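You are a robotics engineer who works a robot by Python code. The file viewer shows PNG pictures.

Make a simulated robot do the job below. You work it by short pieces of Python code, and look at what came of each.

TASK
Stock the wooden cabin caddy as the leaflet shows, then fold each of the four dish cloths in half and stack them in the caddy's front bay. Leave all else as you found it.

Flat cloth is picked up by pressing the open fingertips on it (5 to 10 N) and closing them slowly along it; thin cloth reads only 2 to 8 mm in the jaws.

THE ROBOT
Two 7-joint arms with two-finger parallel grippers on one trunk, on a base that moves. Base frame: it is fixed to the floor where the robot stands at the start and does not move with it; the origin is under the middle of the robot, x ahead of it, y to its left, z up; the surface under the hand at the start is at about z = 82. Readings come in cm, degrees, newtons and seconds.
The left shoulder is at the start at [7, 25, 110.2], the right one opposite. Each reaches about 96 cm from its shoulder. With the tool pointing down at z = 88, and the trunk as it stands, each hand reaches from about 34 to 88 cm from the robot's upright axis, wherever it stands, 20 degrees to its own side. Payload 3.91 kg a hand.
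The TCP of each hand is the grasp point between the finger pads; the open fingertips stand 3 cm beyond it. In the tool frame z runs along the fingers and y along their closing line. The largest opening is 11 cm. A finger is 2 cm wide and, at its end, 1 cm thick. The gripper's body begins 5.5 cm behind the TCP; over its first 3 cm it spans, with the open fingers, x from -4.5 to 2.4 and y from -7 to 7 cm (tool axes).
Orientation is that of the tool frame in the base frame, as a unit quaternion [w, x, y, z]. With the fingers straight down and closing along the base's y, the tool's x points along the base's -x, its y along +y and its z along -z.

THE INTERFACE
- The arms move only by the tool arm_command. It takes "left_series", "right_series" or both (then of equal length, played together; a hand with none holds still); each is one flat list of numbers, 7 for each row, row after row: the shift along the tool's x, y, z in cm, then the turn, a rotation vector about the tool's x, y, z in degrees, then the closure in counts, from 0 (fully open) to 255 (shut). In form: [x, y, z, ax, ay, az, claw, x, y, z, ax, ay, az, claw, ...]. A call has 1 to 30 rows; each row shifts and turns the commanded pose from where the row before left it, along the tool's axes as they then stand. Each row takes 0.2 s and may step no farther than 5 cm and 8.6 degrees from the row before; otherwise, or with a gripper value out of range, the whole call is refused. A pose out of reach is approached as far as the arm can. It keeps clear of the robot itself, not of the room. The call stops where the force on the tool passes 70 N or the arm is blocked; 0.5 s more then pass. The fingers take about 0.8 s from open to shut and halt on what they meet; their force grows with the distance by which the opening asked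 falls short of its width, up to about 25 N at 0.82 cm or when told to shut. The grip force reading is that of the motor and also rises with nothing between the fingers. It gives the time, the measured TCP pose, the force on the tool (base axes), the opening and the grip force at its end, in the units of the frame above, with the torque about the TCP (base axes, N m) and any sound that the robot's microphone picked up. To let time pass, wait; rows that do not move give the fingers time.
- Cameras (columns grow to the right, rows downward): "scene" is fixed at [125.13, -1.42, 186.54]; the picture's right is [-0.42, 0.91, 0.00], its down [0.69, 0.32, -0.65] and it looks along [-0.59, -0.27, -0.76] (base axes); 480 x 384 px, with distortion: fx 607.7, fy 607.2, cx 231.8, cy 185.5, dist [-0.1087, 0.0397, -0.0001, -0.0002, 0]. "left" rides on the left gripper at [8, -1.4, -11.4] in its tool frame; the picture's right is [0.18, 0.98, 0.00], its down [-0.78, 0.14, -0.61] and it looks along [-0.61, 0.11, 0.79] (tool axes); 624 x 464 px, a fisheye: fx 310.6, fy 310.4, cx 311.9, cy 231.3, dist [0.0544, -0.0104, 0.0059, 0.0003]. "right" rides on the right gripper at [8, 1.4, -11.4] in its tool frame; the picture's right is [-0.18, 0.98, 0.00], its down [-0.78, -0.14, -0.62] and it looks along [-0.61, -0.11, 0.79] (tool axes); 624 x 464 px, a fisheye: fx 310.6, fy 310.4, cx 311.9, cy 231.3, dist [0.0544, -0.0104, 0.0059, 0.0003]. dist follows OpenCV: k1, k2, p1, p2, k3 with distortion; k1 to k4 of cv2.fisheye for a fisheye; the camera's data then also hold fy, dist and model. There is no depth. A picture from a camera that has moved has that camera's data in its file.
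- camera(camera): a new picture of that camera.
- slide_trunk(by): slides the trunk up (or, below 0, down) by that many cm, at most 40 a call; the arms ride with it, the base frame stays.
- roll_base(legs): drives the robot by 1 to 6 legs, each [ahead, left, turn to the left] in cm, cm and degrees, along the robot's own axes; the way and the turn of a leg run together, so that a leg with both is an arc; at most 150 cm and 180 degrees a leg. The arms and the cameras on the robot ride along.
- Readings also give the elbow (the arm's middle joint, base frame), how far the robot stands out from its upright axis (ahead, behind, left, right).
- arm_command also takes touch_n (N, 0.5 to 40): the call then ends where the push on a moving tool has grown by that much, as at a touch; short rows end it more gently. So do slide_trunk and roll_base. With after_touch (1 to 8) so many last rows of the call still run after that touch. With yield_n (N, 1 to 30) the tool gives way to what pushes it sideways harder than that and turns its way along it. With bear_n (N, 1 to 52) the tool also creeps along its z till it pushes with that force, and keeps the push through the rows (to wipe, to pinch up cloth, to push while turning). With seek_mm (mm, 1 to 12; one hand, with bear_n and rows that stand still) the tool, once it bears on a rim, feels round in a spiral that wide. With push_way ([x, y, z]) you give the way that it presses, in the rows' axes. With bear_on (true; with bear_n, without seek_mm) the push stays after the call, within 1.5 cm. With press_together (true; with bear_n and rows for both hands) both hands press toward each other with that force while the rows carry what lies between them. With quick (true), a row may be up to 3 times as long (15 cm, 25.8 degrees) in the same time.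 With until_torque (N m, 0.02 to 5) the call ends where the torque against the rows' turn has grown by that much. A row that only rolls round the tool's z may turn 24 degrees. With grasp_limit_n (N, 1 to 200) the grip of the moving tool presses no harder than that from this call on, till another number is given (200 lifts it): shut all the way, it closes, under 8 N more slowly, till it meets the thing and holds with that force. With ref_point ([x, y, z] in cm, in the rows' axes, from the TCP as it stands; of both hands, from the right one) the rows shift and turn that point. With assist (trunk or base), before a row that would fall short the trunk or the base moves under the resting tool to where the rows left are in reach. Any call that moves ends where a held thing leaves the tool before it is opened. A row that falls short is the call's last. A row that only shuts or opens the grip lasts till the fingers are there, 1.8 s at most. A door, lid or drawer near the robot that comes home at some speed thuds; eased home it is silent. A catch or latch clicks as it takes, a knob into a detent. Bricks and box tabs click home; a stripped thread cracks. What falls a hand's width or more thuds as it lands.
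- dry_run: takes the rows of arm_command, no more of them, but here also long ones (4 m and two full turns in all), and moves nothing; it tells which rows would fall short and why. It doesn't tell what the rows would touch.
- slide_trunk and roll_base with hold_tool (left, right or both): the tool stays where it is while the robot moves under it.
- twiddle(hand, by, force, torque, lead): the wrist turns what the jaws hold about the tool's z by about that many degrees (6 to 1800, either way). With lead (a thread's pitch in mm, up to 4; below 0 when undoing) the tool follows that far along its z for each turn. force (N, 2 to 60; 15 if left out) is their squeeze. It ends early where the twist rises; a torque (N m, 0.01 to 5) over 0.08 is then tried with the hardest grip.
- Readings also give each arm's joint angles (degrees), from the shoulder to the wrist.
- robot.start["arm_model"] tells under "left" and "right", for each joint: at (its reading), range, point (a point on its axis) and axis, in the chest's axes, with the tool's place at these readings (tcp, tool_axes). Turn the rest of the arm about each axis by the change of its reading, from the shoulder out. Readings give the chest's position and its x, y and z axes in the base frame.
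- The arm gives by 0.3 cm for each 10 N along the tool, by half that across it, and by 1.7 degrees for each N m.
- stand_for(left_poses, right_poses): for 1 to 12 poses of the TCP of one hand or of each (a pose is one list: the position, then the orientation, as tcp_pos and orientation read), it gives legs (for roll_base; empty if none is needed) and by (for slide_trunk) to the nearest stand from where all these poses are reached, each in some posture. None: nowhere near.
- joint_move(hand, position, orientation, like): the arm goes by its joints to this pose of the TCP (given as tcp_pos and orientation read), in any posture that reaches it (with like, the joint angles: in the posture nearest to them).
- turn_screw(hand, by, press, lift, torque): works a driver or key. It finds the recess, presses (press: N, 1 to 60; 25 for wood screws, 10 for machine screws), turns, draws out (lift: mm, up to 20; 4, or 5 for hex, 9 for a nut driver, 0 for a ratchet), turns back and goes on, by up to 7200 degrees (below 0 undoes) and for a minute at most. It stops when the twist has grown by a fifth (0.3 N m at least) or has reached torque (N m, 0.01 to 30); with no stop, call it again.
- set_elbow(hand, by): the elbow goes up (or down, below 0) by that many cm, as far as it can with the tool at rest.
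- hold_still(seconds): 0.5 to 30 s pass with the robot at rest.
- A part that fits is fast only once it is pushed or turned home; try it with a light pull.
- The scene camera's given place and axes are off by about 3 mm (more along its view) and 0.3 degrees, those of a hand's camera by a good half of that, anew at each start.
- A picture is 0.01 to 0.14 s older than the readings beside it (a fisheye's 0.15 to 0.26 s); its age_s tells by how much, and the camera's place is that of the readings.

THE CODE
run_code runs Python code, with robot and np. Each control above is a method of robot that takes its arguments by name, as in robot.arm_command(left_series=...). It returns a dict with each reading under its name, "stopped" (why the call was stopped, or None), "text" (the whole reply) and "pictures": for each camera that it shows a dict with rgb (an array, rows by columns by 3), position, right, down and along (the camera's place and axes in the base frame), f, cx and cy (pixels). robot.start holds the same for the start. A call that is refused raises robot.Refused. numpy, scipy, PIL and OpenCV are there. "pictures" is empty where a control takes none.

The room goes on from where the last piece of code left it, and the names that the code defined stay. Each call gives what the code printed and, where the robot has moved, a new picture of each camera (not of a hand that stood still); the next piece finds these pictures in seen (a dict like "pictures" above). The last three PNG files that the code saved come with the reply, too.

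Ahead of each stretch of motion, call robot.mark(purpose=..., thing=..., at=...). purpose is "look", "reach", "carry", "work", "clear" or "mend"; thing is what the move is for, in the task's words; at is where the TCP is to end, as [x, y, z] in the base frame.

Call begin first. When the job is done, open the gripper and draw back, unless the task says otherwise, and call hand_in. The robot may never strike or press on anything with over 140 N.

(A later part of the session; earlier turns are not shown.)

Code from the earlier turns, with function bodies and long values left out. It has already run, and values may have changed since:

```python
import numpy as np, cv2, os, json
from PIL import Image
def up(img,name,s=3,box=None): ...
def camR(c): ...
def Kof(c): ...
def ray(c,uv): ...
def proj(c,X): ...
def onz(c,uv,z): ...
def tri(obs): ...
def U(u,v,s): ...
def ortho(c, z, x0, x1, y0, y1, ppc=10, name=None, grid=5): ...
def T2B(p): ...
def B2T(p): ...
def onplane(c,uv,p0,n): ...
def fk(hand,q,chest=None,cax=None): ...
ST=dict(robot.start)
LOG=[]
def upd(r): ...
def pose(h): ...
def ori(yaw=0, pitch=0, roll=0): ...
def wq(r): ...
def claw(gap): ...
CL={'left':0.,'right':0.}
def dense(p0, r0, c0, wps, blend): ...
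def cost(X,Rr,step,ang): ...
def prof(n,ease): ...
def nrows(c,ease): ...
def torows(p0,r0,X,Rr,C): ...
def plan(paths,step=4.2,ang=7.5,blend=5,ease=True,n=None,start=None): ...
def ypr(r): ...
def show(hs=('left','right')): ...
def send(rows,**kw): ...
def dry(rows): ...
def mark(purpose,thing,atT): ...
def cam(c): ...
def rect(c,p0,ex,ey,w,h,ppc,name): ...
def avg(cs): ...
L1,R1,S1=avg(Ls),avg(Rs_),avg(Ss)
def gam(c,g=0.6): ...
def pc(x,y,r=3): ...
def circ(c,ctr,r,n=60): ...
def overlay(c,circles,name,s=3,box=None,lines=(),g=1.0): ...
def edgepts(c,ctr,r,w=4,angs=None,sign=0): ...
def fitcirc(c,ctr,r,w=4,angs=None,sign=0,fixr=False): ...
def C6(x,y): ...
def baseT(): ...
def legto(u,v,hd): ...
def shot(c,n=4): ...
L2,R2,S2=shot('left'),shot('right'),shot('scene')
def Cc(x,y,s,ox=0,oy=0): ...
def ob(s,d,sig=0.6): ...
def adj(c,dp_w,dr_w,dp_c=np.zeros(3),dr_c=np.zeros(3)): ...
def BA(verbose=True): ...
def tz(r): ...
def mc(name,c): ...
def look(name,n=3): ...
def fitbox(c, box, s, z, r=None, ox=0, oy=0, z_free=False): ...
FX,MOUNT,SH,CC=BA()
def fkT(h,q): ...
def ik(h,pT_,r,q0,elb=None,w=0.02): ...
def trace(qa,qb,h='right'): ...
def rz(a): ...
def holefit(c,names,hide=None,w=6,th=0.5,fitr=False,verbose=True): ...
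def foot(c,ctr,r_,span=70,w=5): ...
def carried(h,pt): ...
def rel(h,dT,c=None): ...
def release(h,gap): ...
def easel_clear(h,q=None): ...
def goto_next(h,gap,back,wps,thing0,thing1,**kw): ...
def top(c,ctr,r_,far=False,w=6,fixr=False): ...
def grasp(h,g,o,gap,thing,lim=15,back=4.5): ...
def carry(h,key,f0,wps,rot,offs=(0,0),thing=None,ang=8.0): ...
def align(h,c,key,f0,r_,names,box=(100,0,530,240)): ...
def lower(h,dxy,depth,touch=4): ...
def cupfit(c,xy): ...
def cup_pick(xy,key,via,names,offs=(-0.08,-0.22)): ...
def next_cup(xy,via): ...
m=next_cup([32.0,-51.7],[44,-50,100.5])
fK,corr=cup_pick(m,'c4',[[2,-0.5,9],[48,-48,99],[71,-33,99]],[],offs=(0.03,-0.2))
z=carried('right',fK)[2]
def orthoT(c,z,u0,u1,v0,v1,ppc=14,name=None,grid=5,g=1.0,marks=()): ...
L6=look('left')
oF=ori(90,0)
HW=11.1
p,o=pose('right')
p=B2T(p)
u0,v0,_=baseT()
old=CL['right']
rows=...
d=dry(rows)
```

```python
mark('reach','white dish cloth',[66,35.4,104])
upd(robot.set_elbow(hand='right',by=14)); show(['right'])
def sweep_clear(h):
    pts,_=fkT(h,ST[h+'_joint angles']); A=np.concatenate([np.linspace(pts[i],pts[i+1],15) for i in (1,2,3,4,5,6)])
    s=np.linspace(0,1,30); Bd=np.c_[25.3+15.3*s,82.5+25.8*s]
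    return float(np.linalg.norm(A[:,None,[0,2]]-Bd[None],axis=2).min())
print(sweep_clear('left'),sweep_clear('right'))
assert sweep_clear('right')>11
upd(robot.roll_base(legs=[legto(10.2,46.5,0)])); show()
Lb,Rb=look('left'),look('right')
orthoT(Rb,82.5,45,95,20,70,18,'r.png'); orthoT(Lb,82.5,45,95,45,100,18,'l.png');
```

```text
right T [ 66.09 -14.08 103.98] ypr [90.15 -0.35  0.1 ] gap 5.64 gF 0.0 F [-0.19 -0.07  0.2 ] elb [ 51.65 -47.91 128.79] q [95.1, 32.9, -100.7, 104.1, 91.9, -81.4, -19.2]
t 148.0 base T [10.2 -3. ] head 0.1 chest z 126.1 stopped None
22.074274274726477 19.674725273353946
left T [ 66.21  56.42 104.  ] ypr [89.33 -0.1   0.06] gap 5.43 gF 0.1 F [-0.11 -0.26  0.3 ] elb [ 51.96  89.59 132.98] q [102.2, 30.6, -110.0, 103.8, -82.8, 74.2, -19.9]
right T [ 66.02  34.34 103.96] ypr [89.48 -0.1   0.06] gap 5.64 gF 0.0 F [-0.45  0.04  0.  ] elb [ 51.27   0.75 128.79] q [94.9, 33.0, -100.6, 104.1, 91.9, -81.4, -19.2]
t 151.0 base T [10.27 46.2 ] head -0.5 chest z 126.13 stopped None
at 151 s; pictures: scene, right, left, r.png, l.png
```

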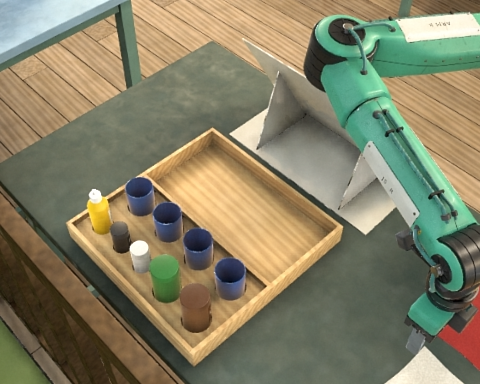

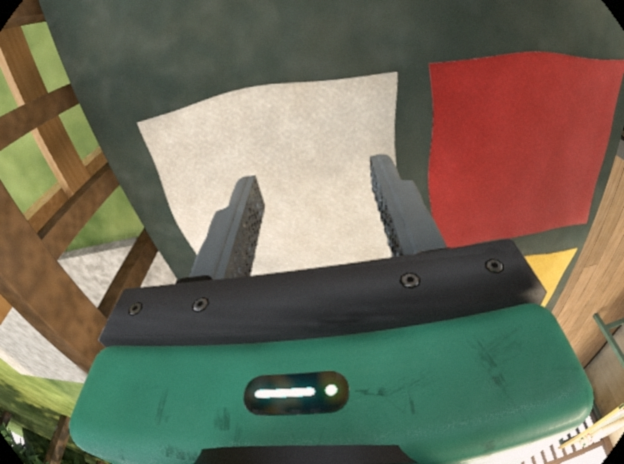

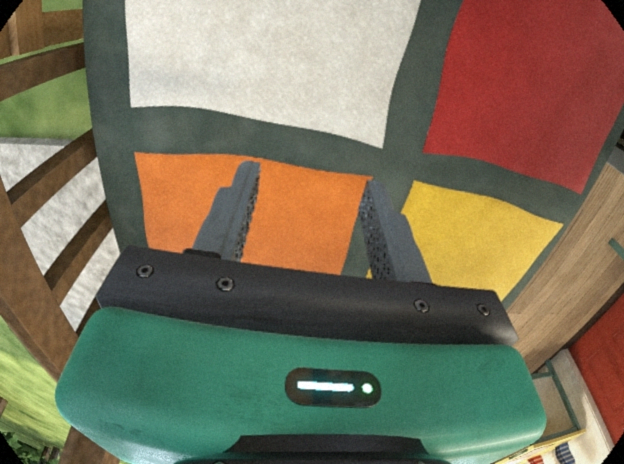

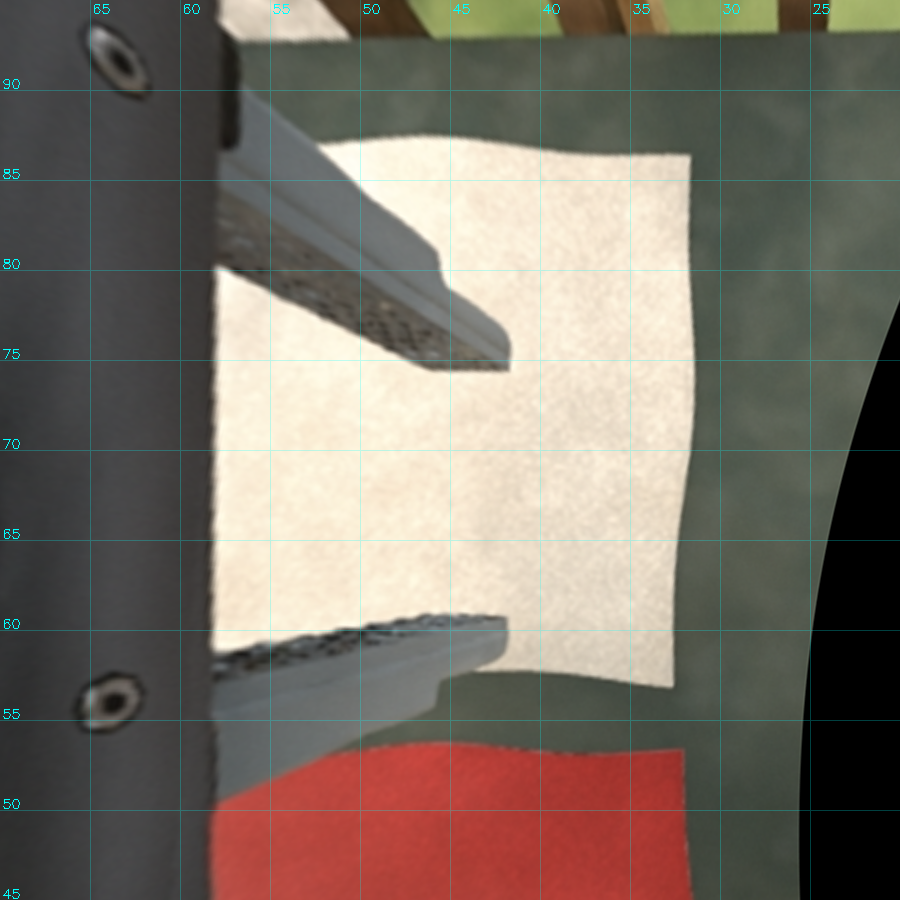

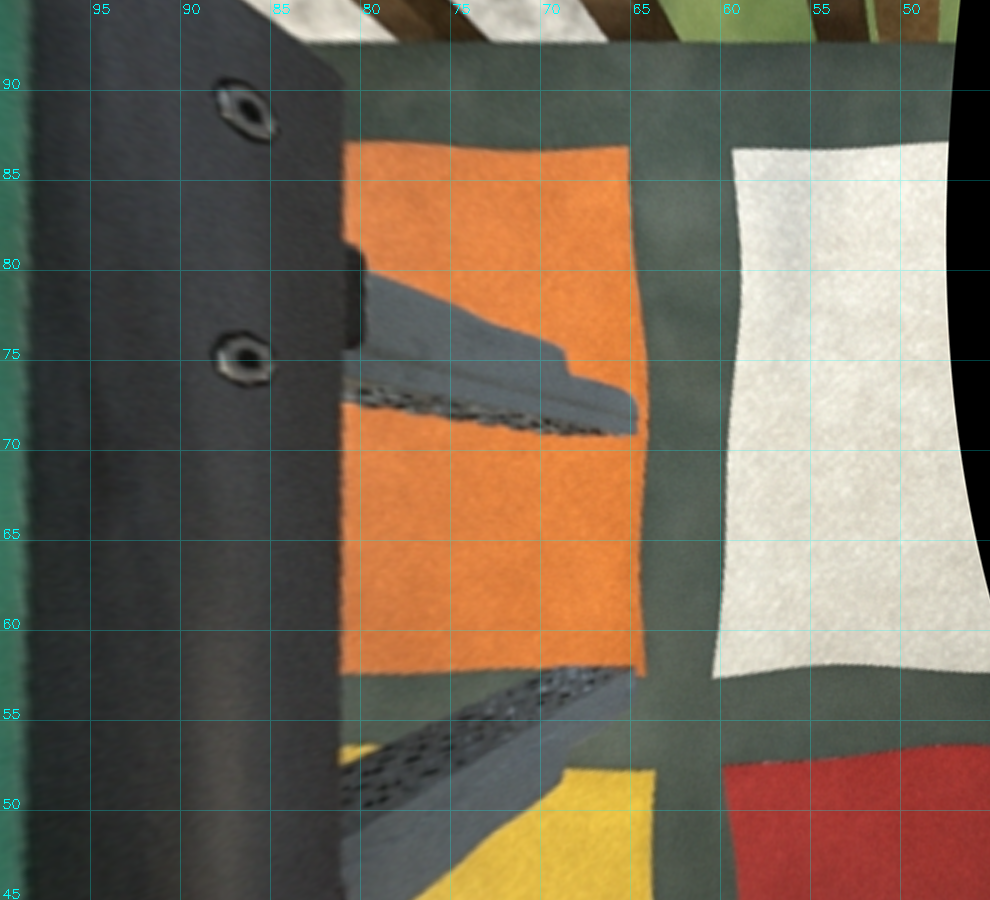

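```python
def still(c): return [0.,0.,0.,0.,0.,0.,float(c)]
def pinch(pR,pL,name,gap=5.5,z=86.0,N=7):
    mark('reach',name,[pR[0],pR[1],85.4])
    paths={h:[([p[0],p[1],z+4],oF,claw(gap)),([p[0],p[1],z],oF,claw(gap))] for h,p in(('right',pR),('left',pL))}
    rows=plan(paths,step=3.2); d=dry(rows); assert 'every row is in reach' in d['text']
    send(rows); show()
    mark('work',name,[pR[0],pR[1],85.4])
    c0=claw(gap); seq=[c0]*4+list(np.linspace(c0,255,9)[1:].round())+[255,255]
    r=send({h:[still(c) for c in seq] for h in('left','right')},bear_n=N); show(); return r
r=pinch([71.8,34.2],[72.2,56.9],'white dish cloth'); print(r['text'])
```

```text
8 rows: every row is in reach
left T [72.23 56.92 85.94] ypr [89.99  0.06  0.09] gap 5.43 gF 0.0 F [-0.19 -0.07  0.4 ] elb [ 54.57  84.92 122.41] q [85.6, 23.2, -115.6, 83.5, -91.5, 62.4, -27.9]
right T [71.81 34.21 85.97] ypr [90.15  0.06  0.09] gap 5.64 gF 0.1 F [-0.28 -0.11  0.2 ] elb [ 52.97   5.17 119.11] q [79.8, 25.7, -106.5, 84.3, 82.3, -68.3, -29.1]
t 153.2 base T [10.27 46.19] head -0.5 chest z 126.17 stopped None
left T [72.2  56.89 85.55] ypr [90.15 -0.06  0.32] gap 0.26 gF 19.6 F [-1.19 -0.25  5.7 ] elb [ 54.53  84.78 122.  ] q [84.9, 23.0, -115.4, 82.8, -91.4, 62.2, -28.3]
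right T [71.92 34.31 85.44] ypr [89.9  -0.13 -0.19] gap 0.26 gF 19.0 F [2.1  0.94 8.5 ] elb [ 53.01   5.38 118.7 ] q [79.2, 25.4, -106.4, 83.5, 81.6, -68.1, -29.0]
t 157.8 base T [10.27 46.19] head -0.5 chest z 126.2 stopped None
t: 157.8
left_tcp_pos: [88.03, 26.47, 85.55]
left_orientation: [-0.002, -0.564, 0.826, 0.002]
left_ft_force: [-1.2, 0.2, 5.7]
left_mean force: [-0.2, 0.05, 6.28]
left_ft_torque: [0.0, -0.03, 0.02]
left_finger_gap: 0.26
left_gripper_force: 19.6
left_joint angles: [84.9, 23.0, -115.4, 82.8, -91.4, 62.2, -28.3]
left_elbow: [81.81, 58.89, 122.0]
right_tcp_pos: [79.49, 5.56, 85.44]
right_orientation: [0.0, -0.562, 0.827, -0.002]
right_ft_force: [2.3, 0.1, 8.5]
right_mean force: [1.75, -0.27, 6.19]
right_ft_torque: [-0.04, -0.1, 0.0]
right_finger_gap: 0.26
right_gripper_force: 19.0
right_joint angles: [79.2, 25.4, -106.4, 83.5, 81.6, -68.1, -29.0]
right_elbow: [51.29, -14.42, 118.7]
left joints allow a turn about the tool's z of: [140.0, -200.0]
right joints allow a turn about the tool's z of: [200.0, -140.0]
trunk travel left (down, up): [-69.7, 24.3]
robot x, y, heading: [26.48, 39.21, -22.0]
stands out: [68.0, 29.0, 48.0, 49.0]
chest position: [26.66, 39.03, 126.2]
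chest axes: [[0.9281, -0.3723, -0.0036], [0.3723, 0.9281, 0.0], [0.0034, -0.0013, 1.0]]
at 158 s; pictures: scene, right, left
```

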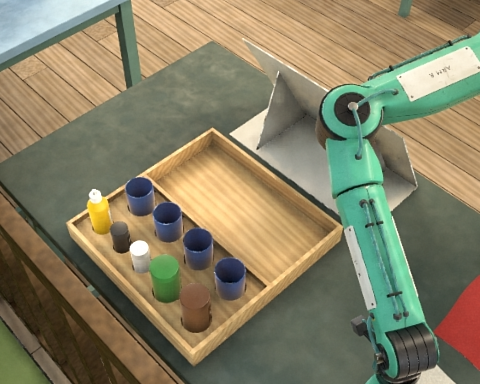

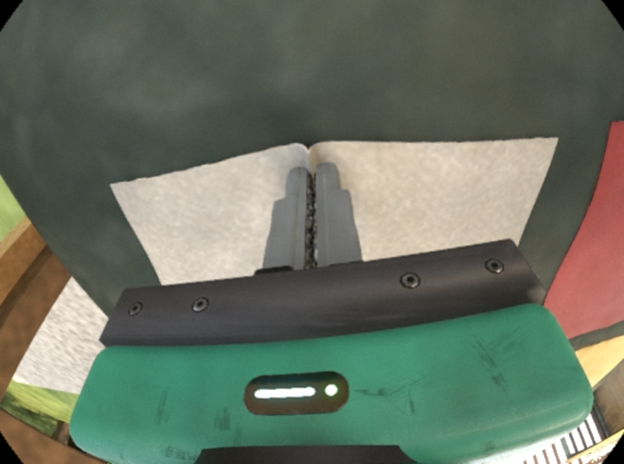

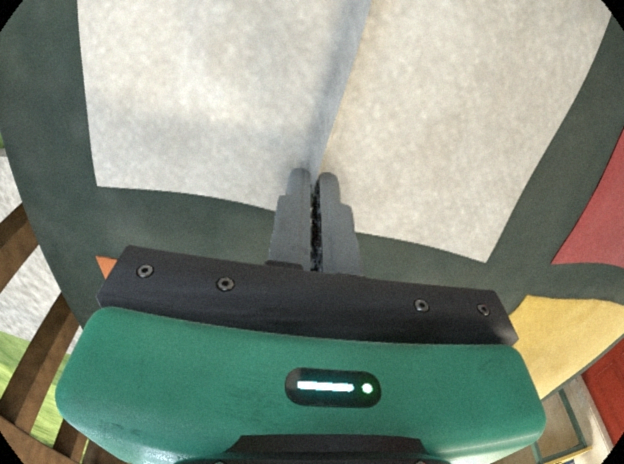

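```python
Lp,Rp=look('left'),look('right')
print('right corners',B2T(onz(Rp,[[110.5,184.5],[558,137.5]],82.5)),'left corners',B2T(onz(Lp,[[96.5,185.5],[486,262.5]],82.5)))
up(Rp['rgb'],'r.png',6,(230,110,400,260)); up(Lp['rgb'],'l.png',5,(230,30,420,260))
```

```text
right corners [[83.58 31.66 82.5 ]
 [57.58 33.09 82.5 ]] left corners [[84.99 58.89 82.5 ]
 [58.9  60.53 82.5 ]]
at 158 s; pictures: r.png, l.png
```

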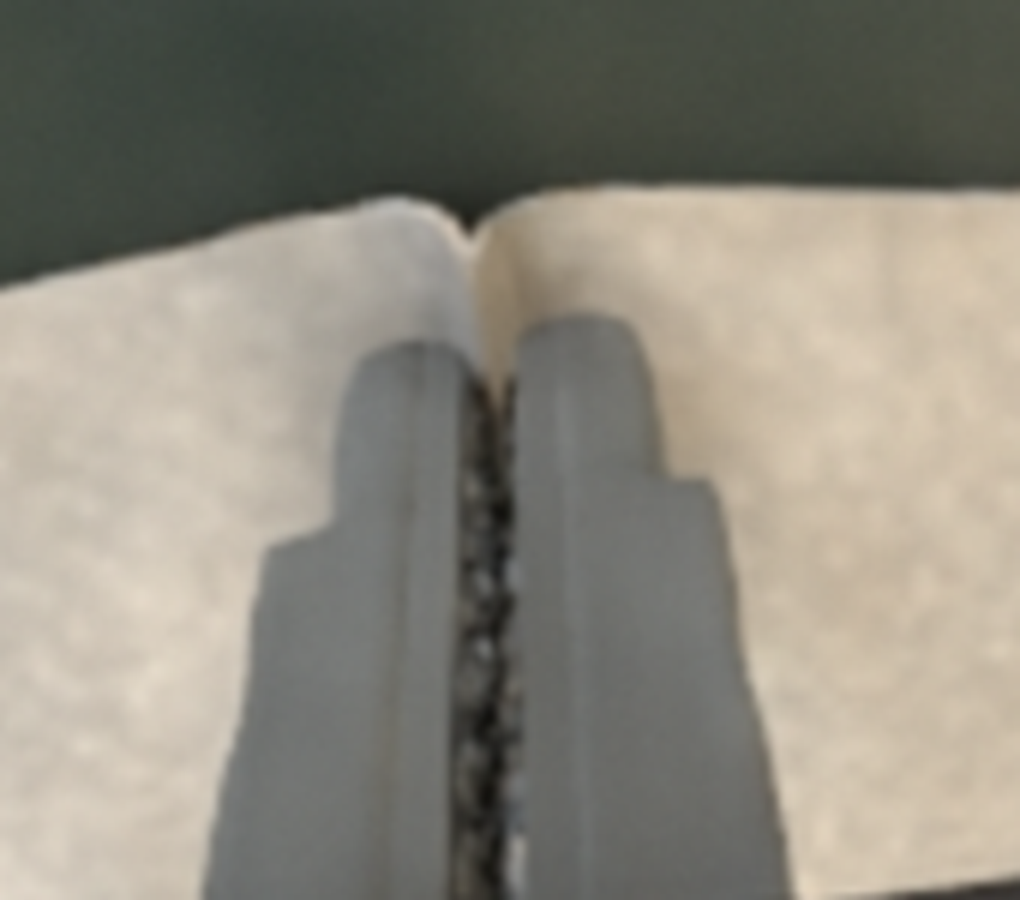

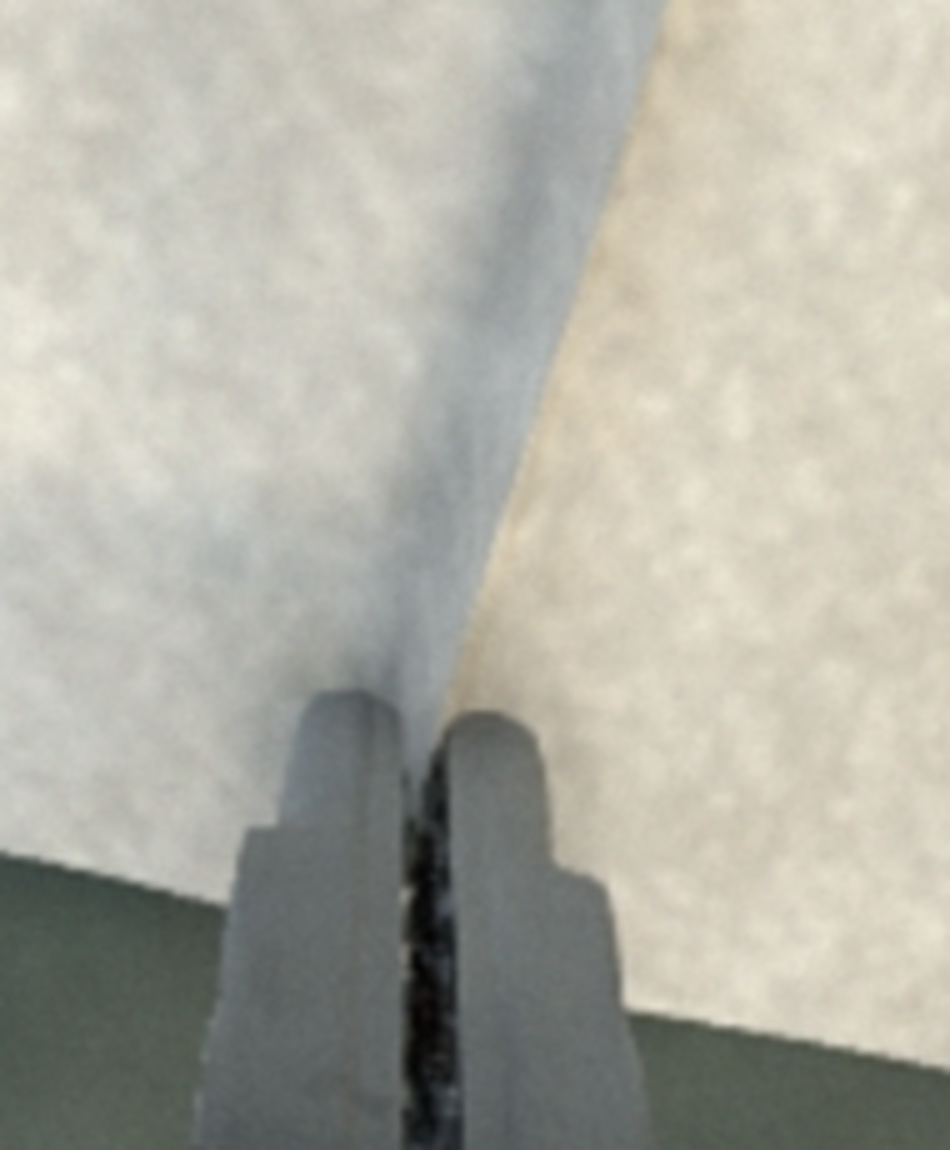

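```python
print('red corner now',B2T(onz(Rp,[[611,122]],82.5)),'before',B2T(onz(Rb,[[429,63]],82.5)),'white before',B2T(onz(Rb,[[137.5,123],[398,71.5]],82.5)))
print('left: red corner now',B2T(onz(Lp,[[551,264]],82.5)),'before',B2T(onz(Lb,[[424,152]],82.5)))
for h in('left','right'): print(h,'torque T',B2T(ST[h+'_ft_torque']))
for t in LOG[-2:-1]: print([l for l in t.split('\n') if 'torque' in l])
orthoT(Rp,82.5,48,92,22,50,24,'r.png'); orthoT(Lp,82.5,48,92,42,70,24,'l.png');
```

```text
red corner now [[53.29 32.24 82.5 ]] before [[53.31 32.08 82.5 ]] white before [[86.29 31.81 82.5 ]
 [56.72 32.66 82.5 ]]
left: red corner now [[52.3  59.82 82.5 ]] before [[52.22 59.81 82.5 ]]
left torque T [ 0.01 -0.03  0.02]
right torque T [-0.   -0.11  0.  ]
['left_ft_torque: [0.0, -0.01, 0.01]', 'right_ft_torque: [-0.01, -0.05, -0.01]']
at 158 s; pictures: r.png, l.png
```

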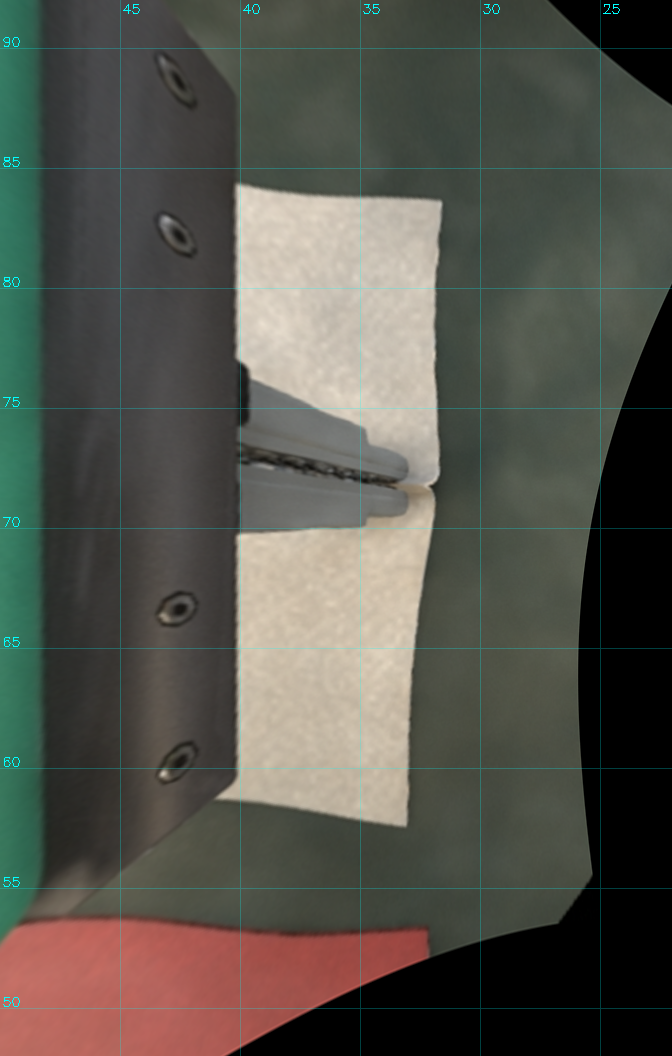

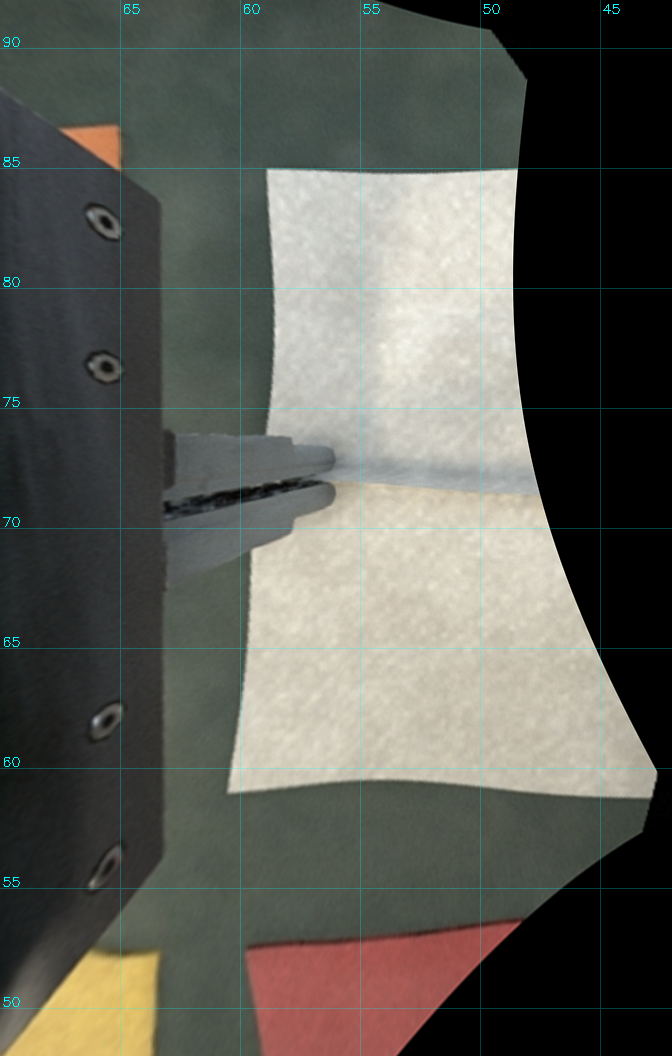

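```python
def both(offs,**kw):
    return plan({h:[(B2T(pose(h)[0])+np.array(d[0] if isinstance(d,tuple) else d),oF) for d in offs] for h in('left','right')},**kw)
mark('work','white dish cloth',[60,34.3,106.5])
rows=both([[0,0,16],[-11,0,21]],step=2.2,blend=4); d=dry(rows); assert 'every row is in reach' in d['text']
send(rows); show(); print(sweep_clear('left'),sweep_clear('right'))
Lh,Rh=look('left'),look('right'); up(Rh['rgb'],'r.png',3,(120,0,520,300)); up(shot('scene')['rgb'],'s.png',5,(300,220,480,384))
```

```text
14 rows: every row is in reach
left T [ 61.1   56.95 106.13] ypr [89.99  0.06 -0.32] gap 0.26 gF 19.0 F [ 0.28  0.11 -0.2 ] elb [ 50.63  91.62 134.02] q [104.4, 33.9, -108.3, 113.7, -83.4, 76.0, -12.6]
right T [ 60.86  34.2  106.15] ypr [89.9   0.19  0.28] gap 0.26 gF 18.9 F [-0.19 -0.07  0.  ] elb [ 50.    -1.15 129.59] q [96.5, 36.1, -98.9, 113.7, 93.0, -83.1, -13.2]
t 161.1 base T [10.27 46.19] head -0.5 chest z 126.07 stopped None
20.156087261322412 19.979234598003263
at 162 s; pictures: scene, right, left, r.png, s.png
```

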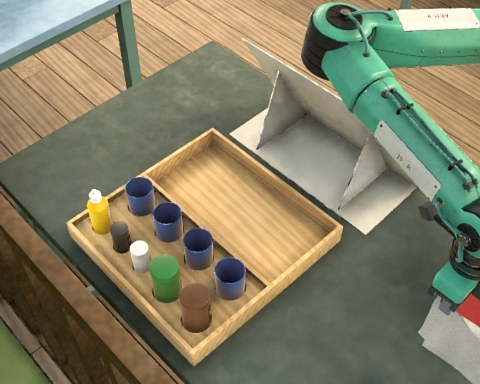

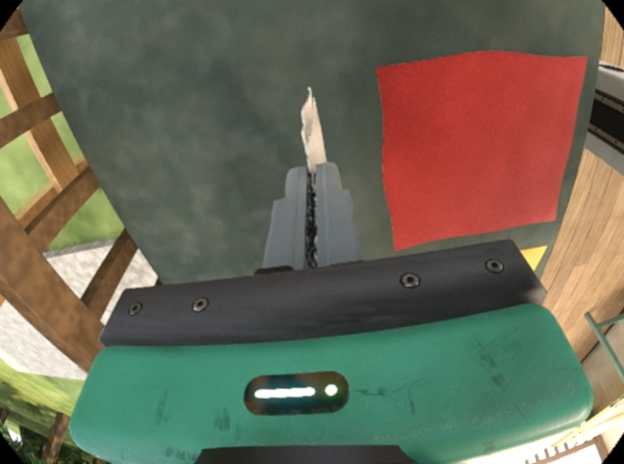

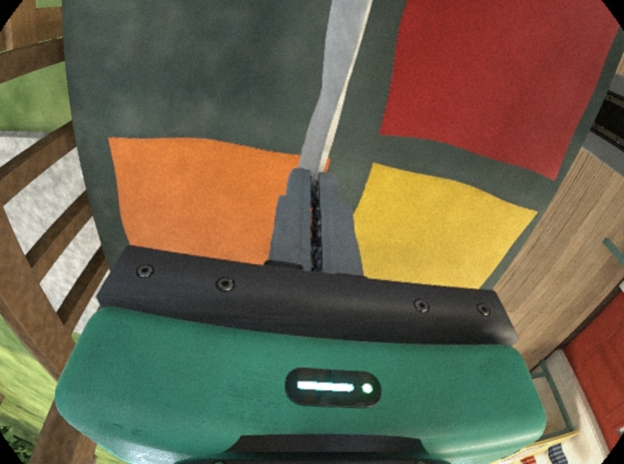

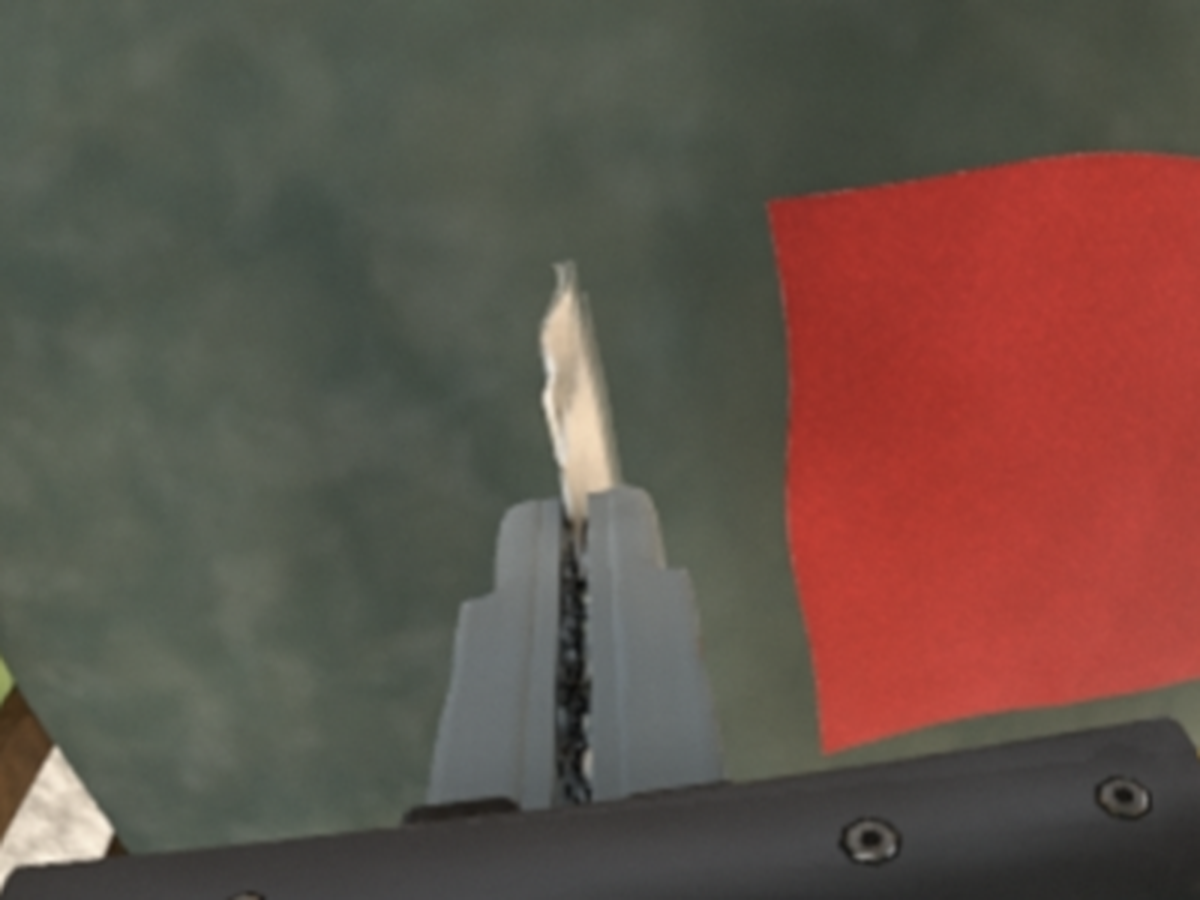

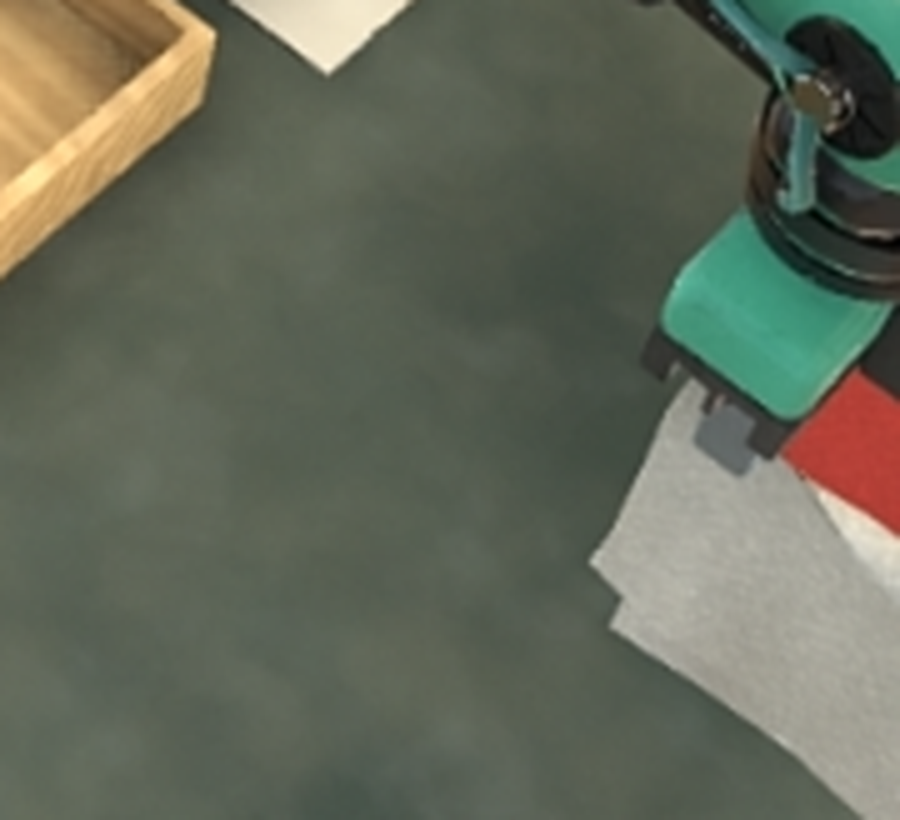

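```python
def pair(): return (B2T(pose('left')[0])+B2T(pose('right')[0]))/2
def to_bay(name,u=10.2):
    u0,v0,hd=baseT(); c=pair(); a=np.radians(hd); rel_=np.array([[np.cos(a),np.sin(a)],[-np.sin(a),np.cos(a)]])@(c[:2]-[u0,v0])
    mark('carry',name,[u+rel_[0],-13.6-11.3,c[2]])
    upd(robot.roll_base(legs=[legto(u,-13.6-rel_[1],0)])); show()
to_bay('white dish cloth')
Sx=shot('scene',1); up(Sx['rgb'],'s.png',4,(100,60,400,330))
```

```text
left T [ 60.89  -2.91 106.08] ypr [89.99 -0.03 -0.25] gap 0.26 gF 19.2 F [ 0.11 -0.28  0.2 ] elb [ 50.42  31.67 134.01] q [104.4, 34.0, -108.3, 113.7, -83.4, 76.0, -12.6]
right T [ 60.64 -25.69 106.15] ypr [89.9   0.19  0.28] gap 0.26 gF 19.5 F [-0.13  0.06 -0.3 ] elb [ 49.78 -61.22 129.6 ] q [96.5, 36.2, -98.9, 113.8, 92.9, -83.1, -13.3]
t 165.7 base T [  9.73 -13.42] head -0.5 chest z 126.07 stopped None
at 166 s; pictures: scene, right, left, s.png
```

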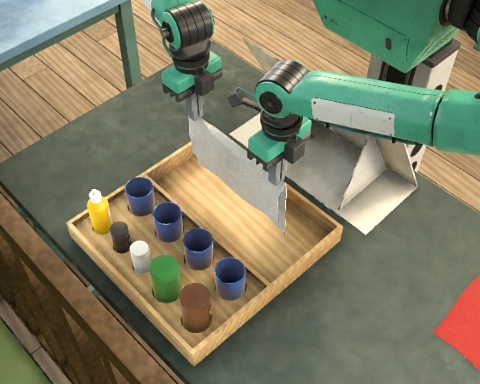

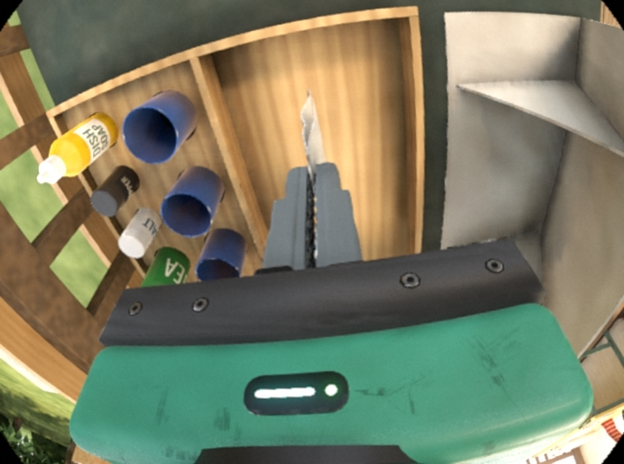

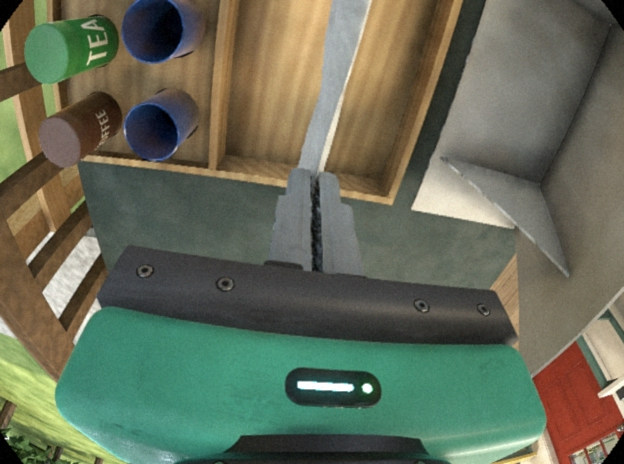

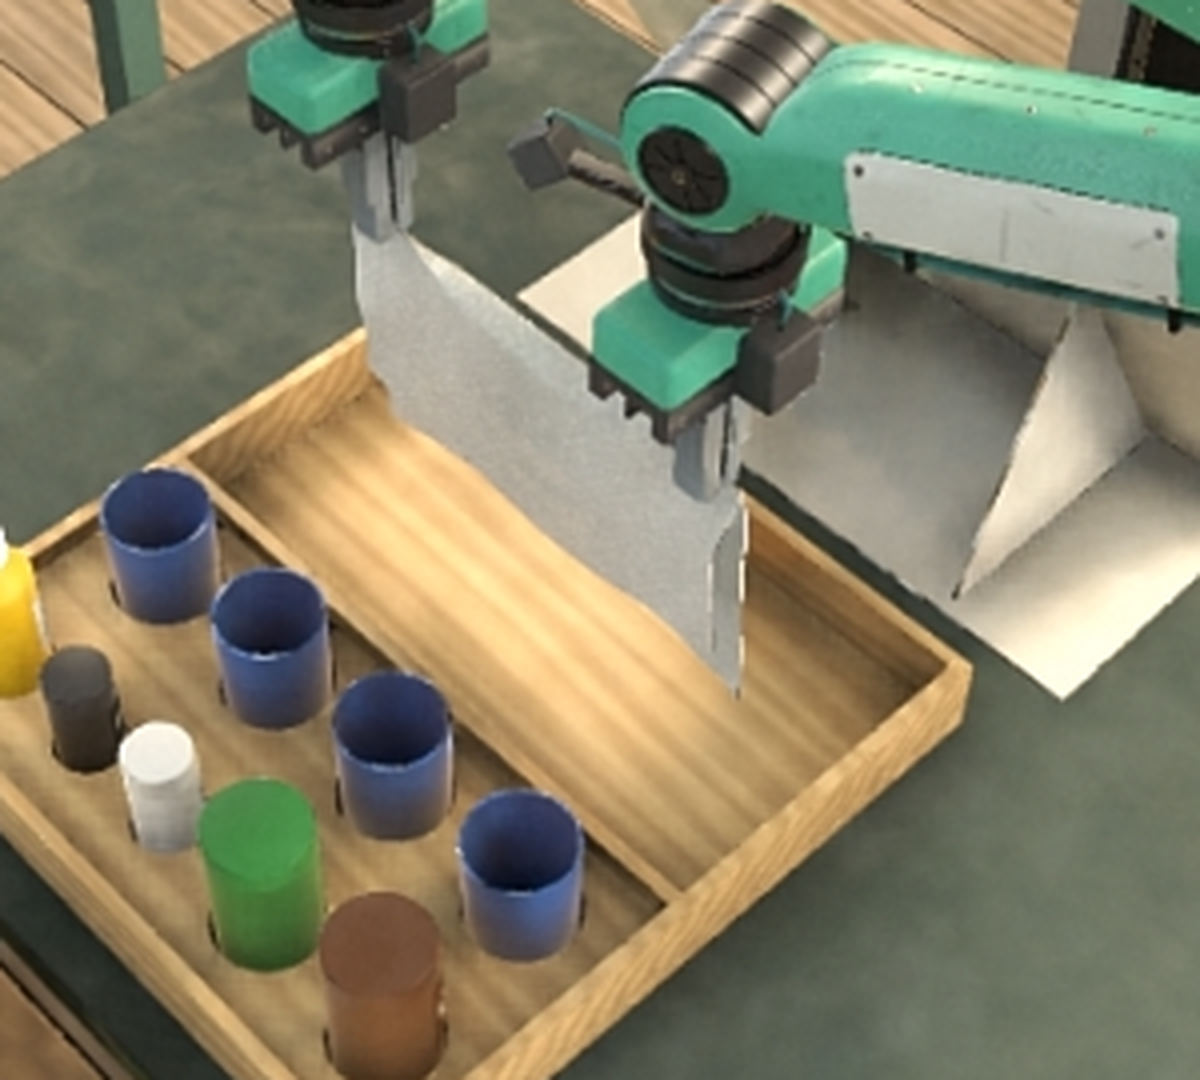

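```python
Rq=look('right',1); print('caddy NR',B2T(onz(Rq,[[417,6.5]],87.15)),FX['NR'])
def both_abs(pts,vc=-13.6,**kw):
    c=pair(); paths={}
    for h in('left','right'):
        d=B2T(pose(h)[0])-c
        paths[h]=[(np.array([p[0],vc+d[1],p[1]]),oF) for p in pts]
    return plan(paths,**kw)
def lay(name,dz=0.,du=0.):
    mark('carry',name,[66.3,-25,87.3+dz])
    rows=both_abs([(53.5,103.3+dz),(51.3+du,102+dz)],step=2.0,blend=2); assert 'every row is in reach' in dry(rows)['text']
    send(rows)
    rows=both_abs([(52.3+du,100.2+dz),(54.5+du,98+dz),(63.3,89.3+dz),(66.3,87.3+dz)],step=1.5,blend=1.5); assert 'every row is in reach' in dry(rows)['text']
    send(rows); show(); print(easel_clear('left'),easel_clear('right'))
    a,b=look('left',2),look('right',2); up(shot('scene',2)['rgb'],'s.png',5,(130,110,360,320)); up(b['rgb'],'r.png',3,(150,30,600,300)); up(a['rgb'],'l.png',3,(150,0,600,300))
lay('white dish cloth')
```

```text
caddy NR [[ 49.5  -33.86  87.15]] [ 48.97 -33.71  87.14]
7 rows: every row is in reach
16 rows: every row is in reach
left T [66.33 -2.17 87.33] ypr [89.99  0.19 -0.13] gap 0.26 gF 18.6 F [-0.57 -1.84  0.1 ] elb [ 53.16  28.25 123.51] q [87.2, 28.3, -115.9, 96.7, -96.7, 63.3, -19.0]
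right T [ 66.39 -25.06  87.29] ypr [89.99 -0.09  0.06] gap 0.26 gF 19.4 F [-0.6  1.8  0.1] elb [ 51.9  -56.73 119.7 ] q [80.6, 28.8, -106.7, 95.5, 78.9, -69.9, -20.5]
t 171.1 base T [  9.74 -13.4 ] head -0.5 chest z 126.09 stopped None
20.34823972990542 21.571575461996428
at 171 s; pictures: scene, right, left, s.png, r.png, l.png
```

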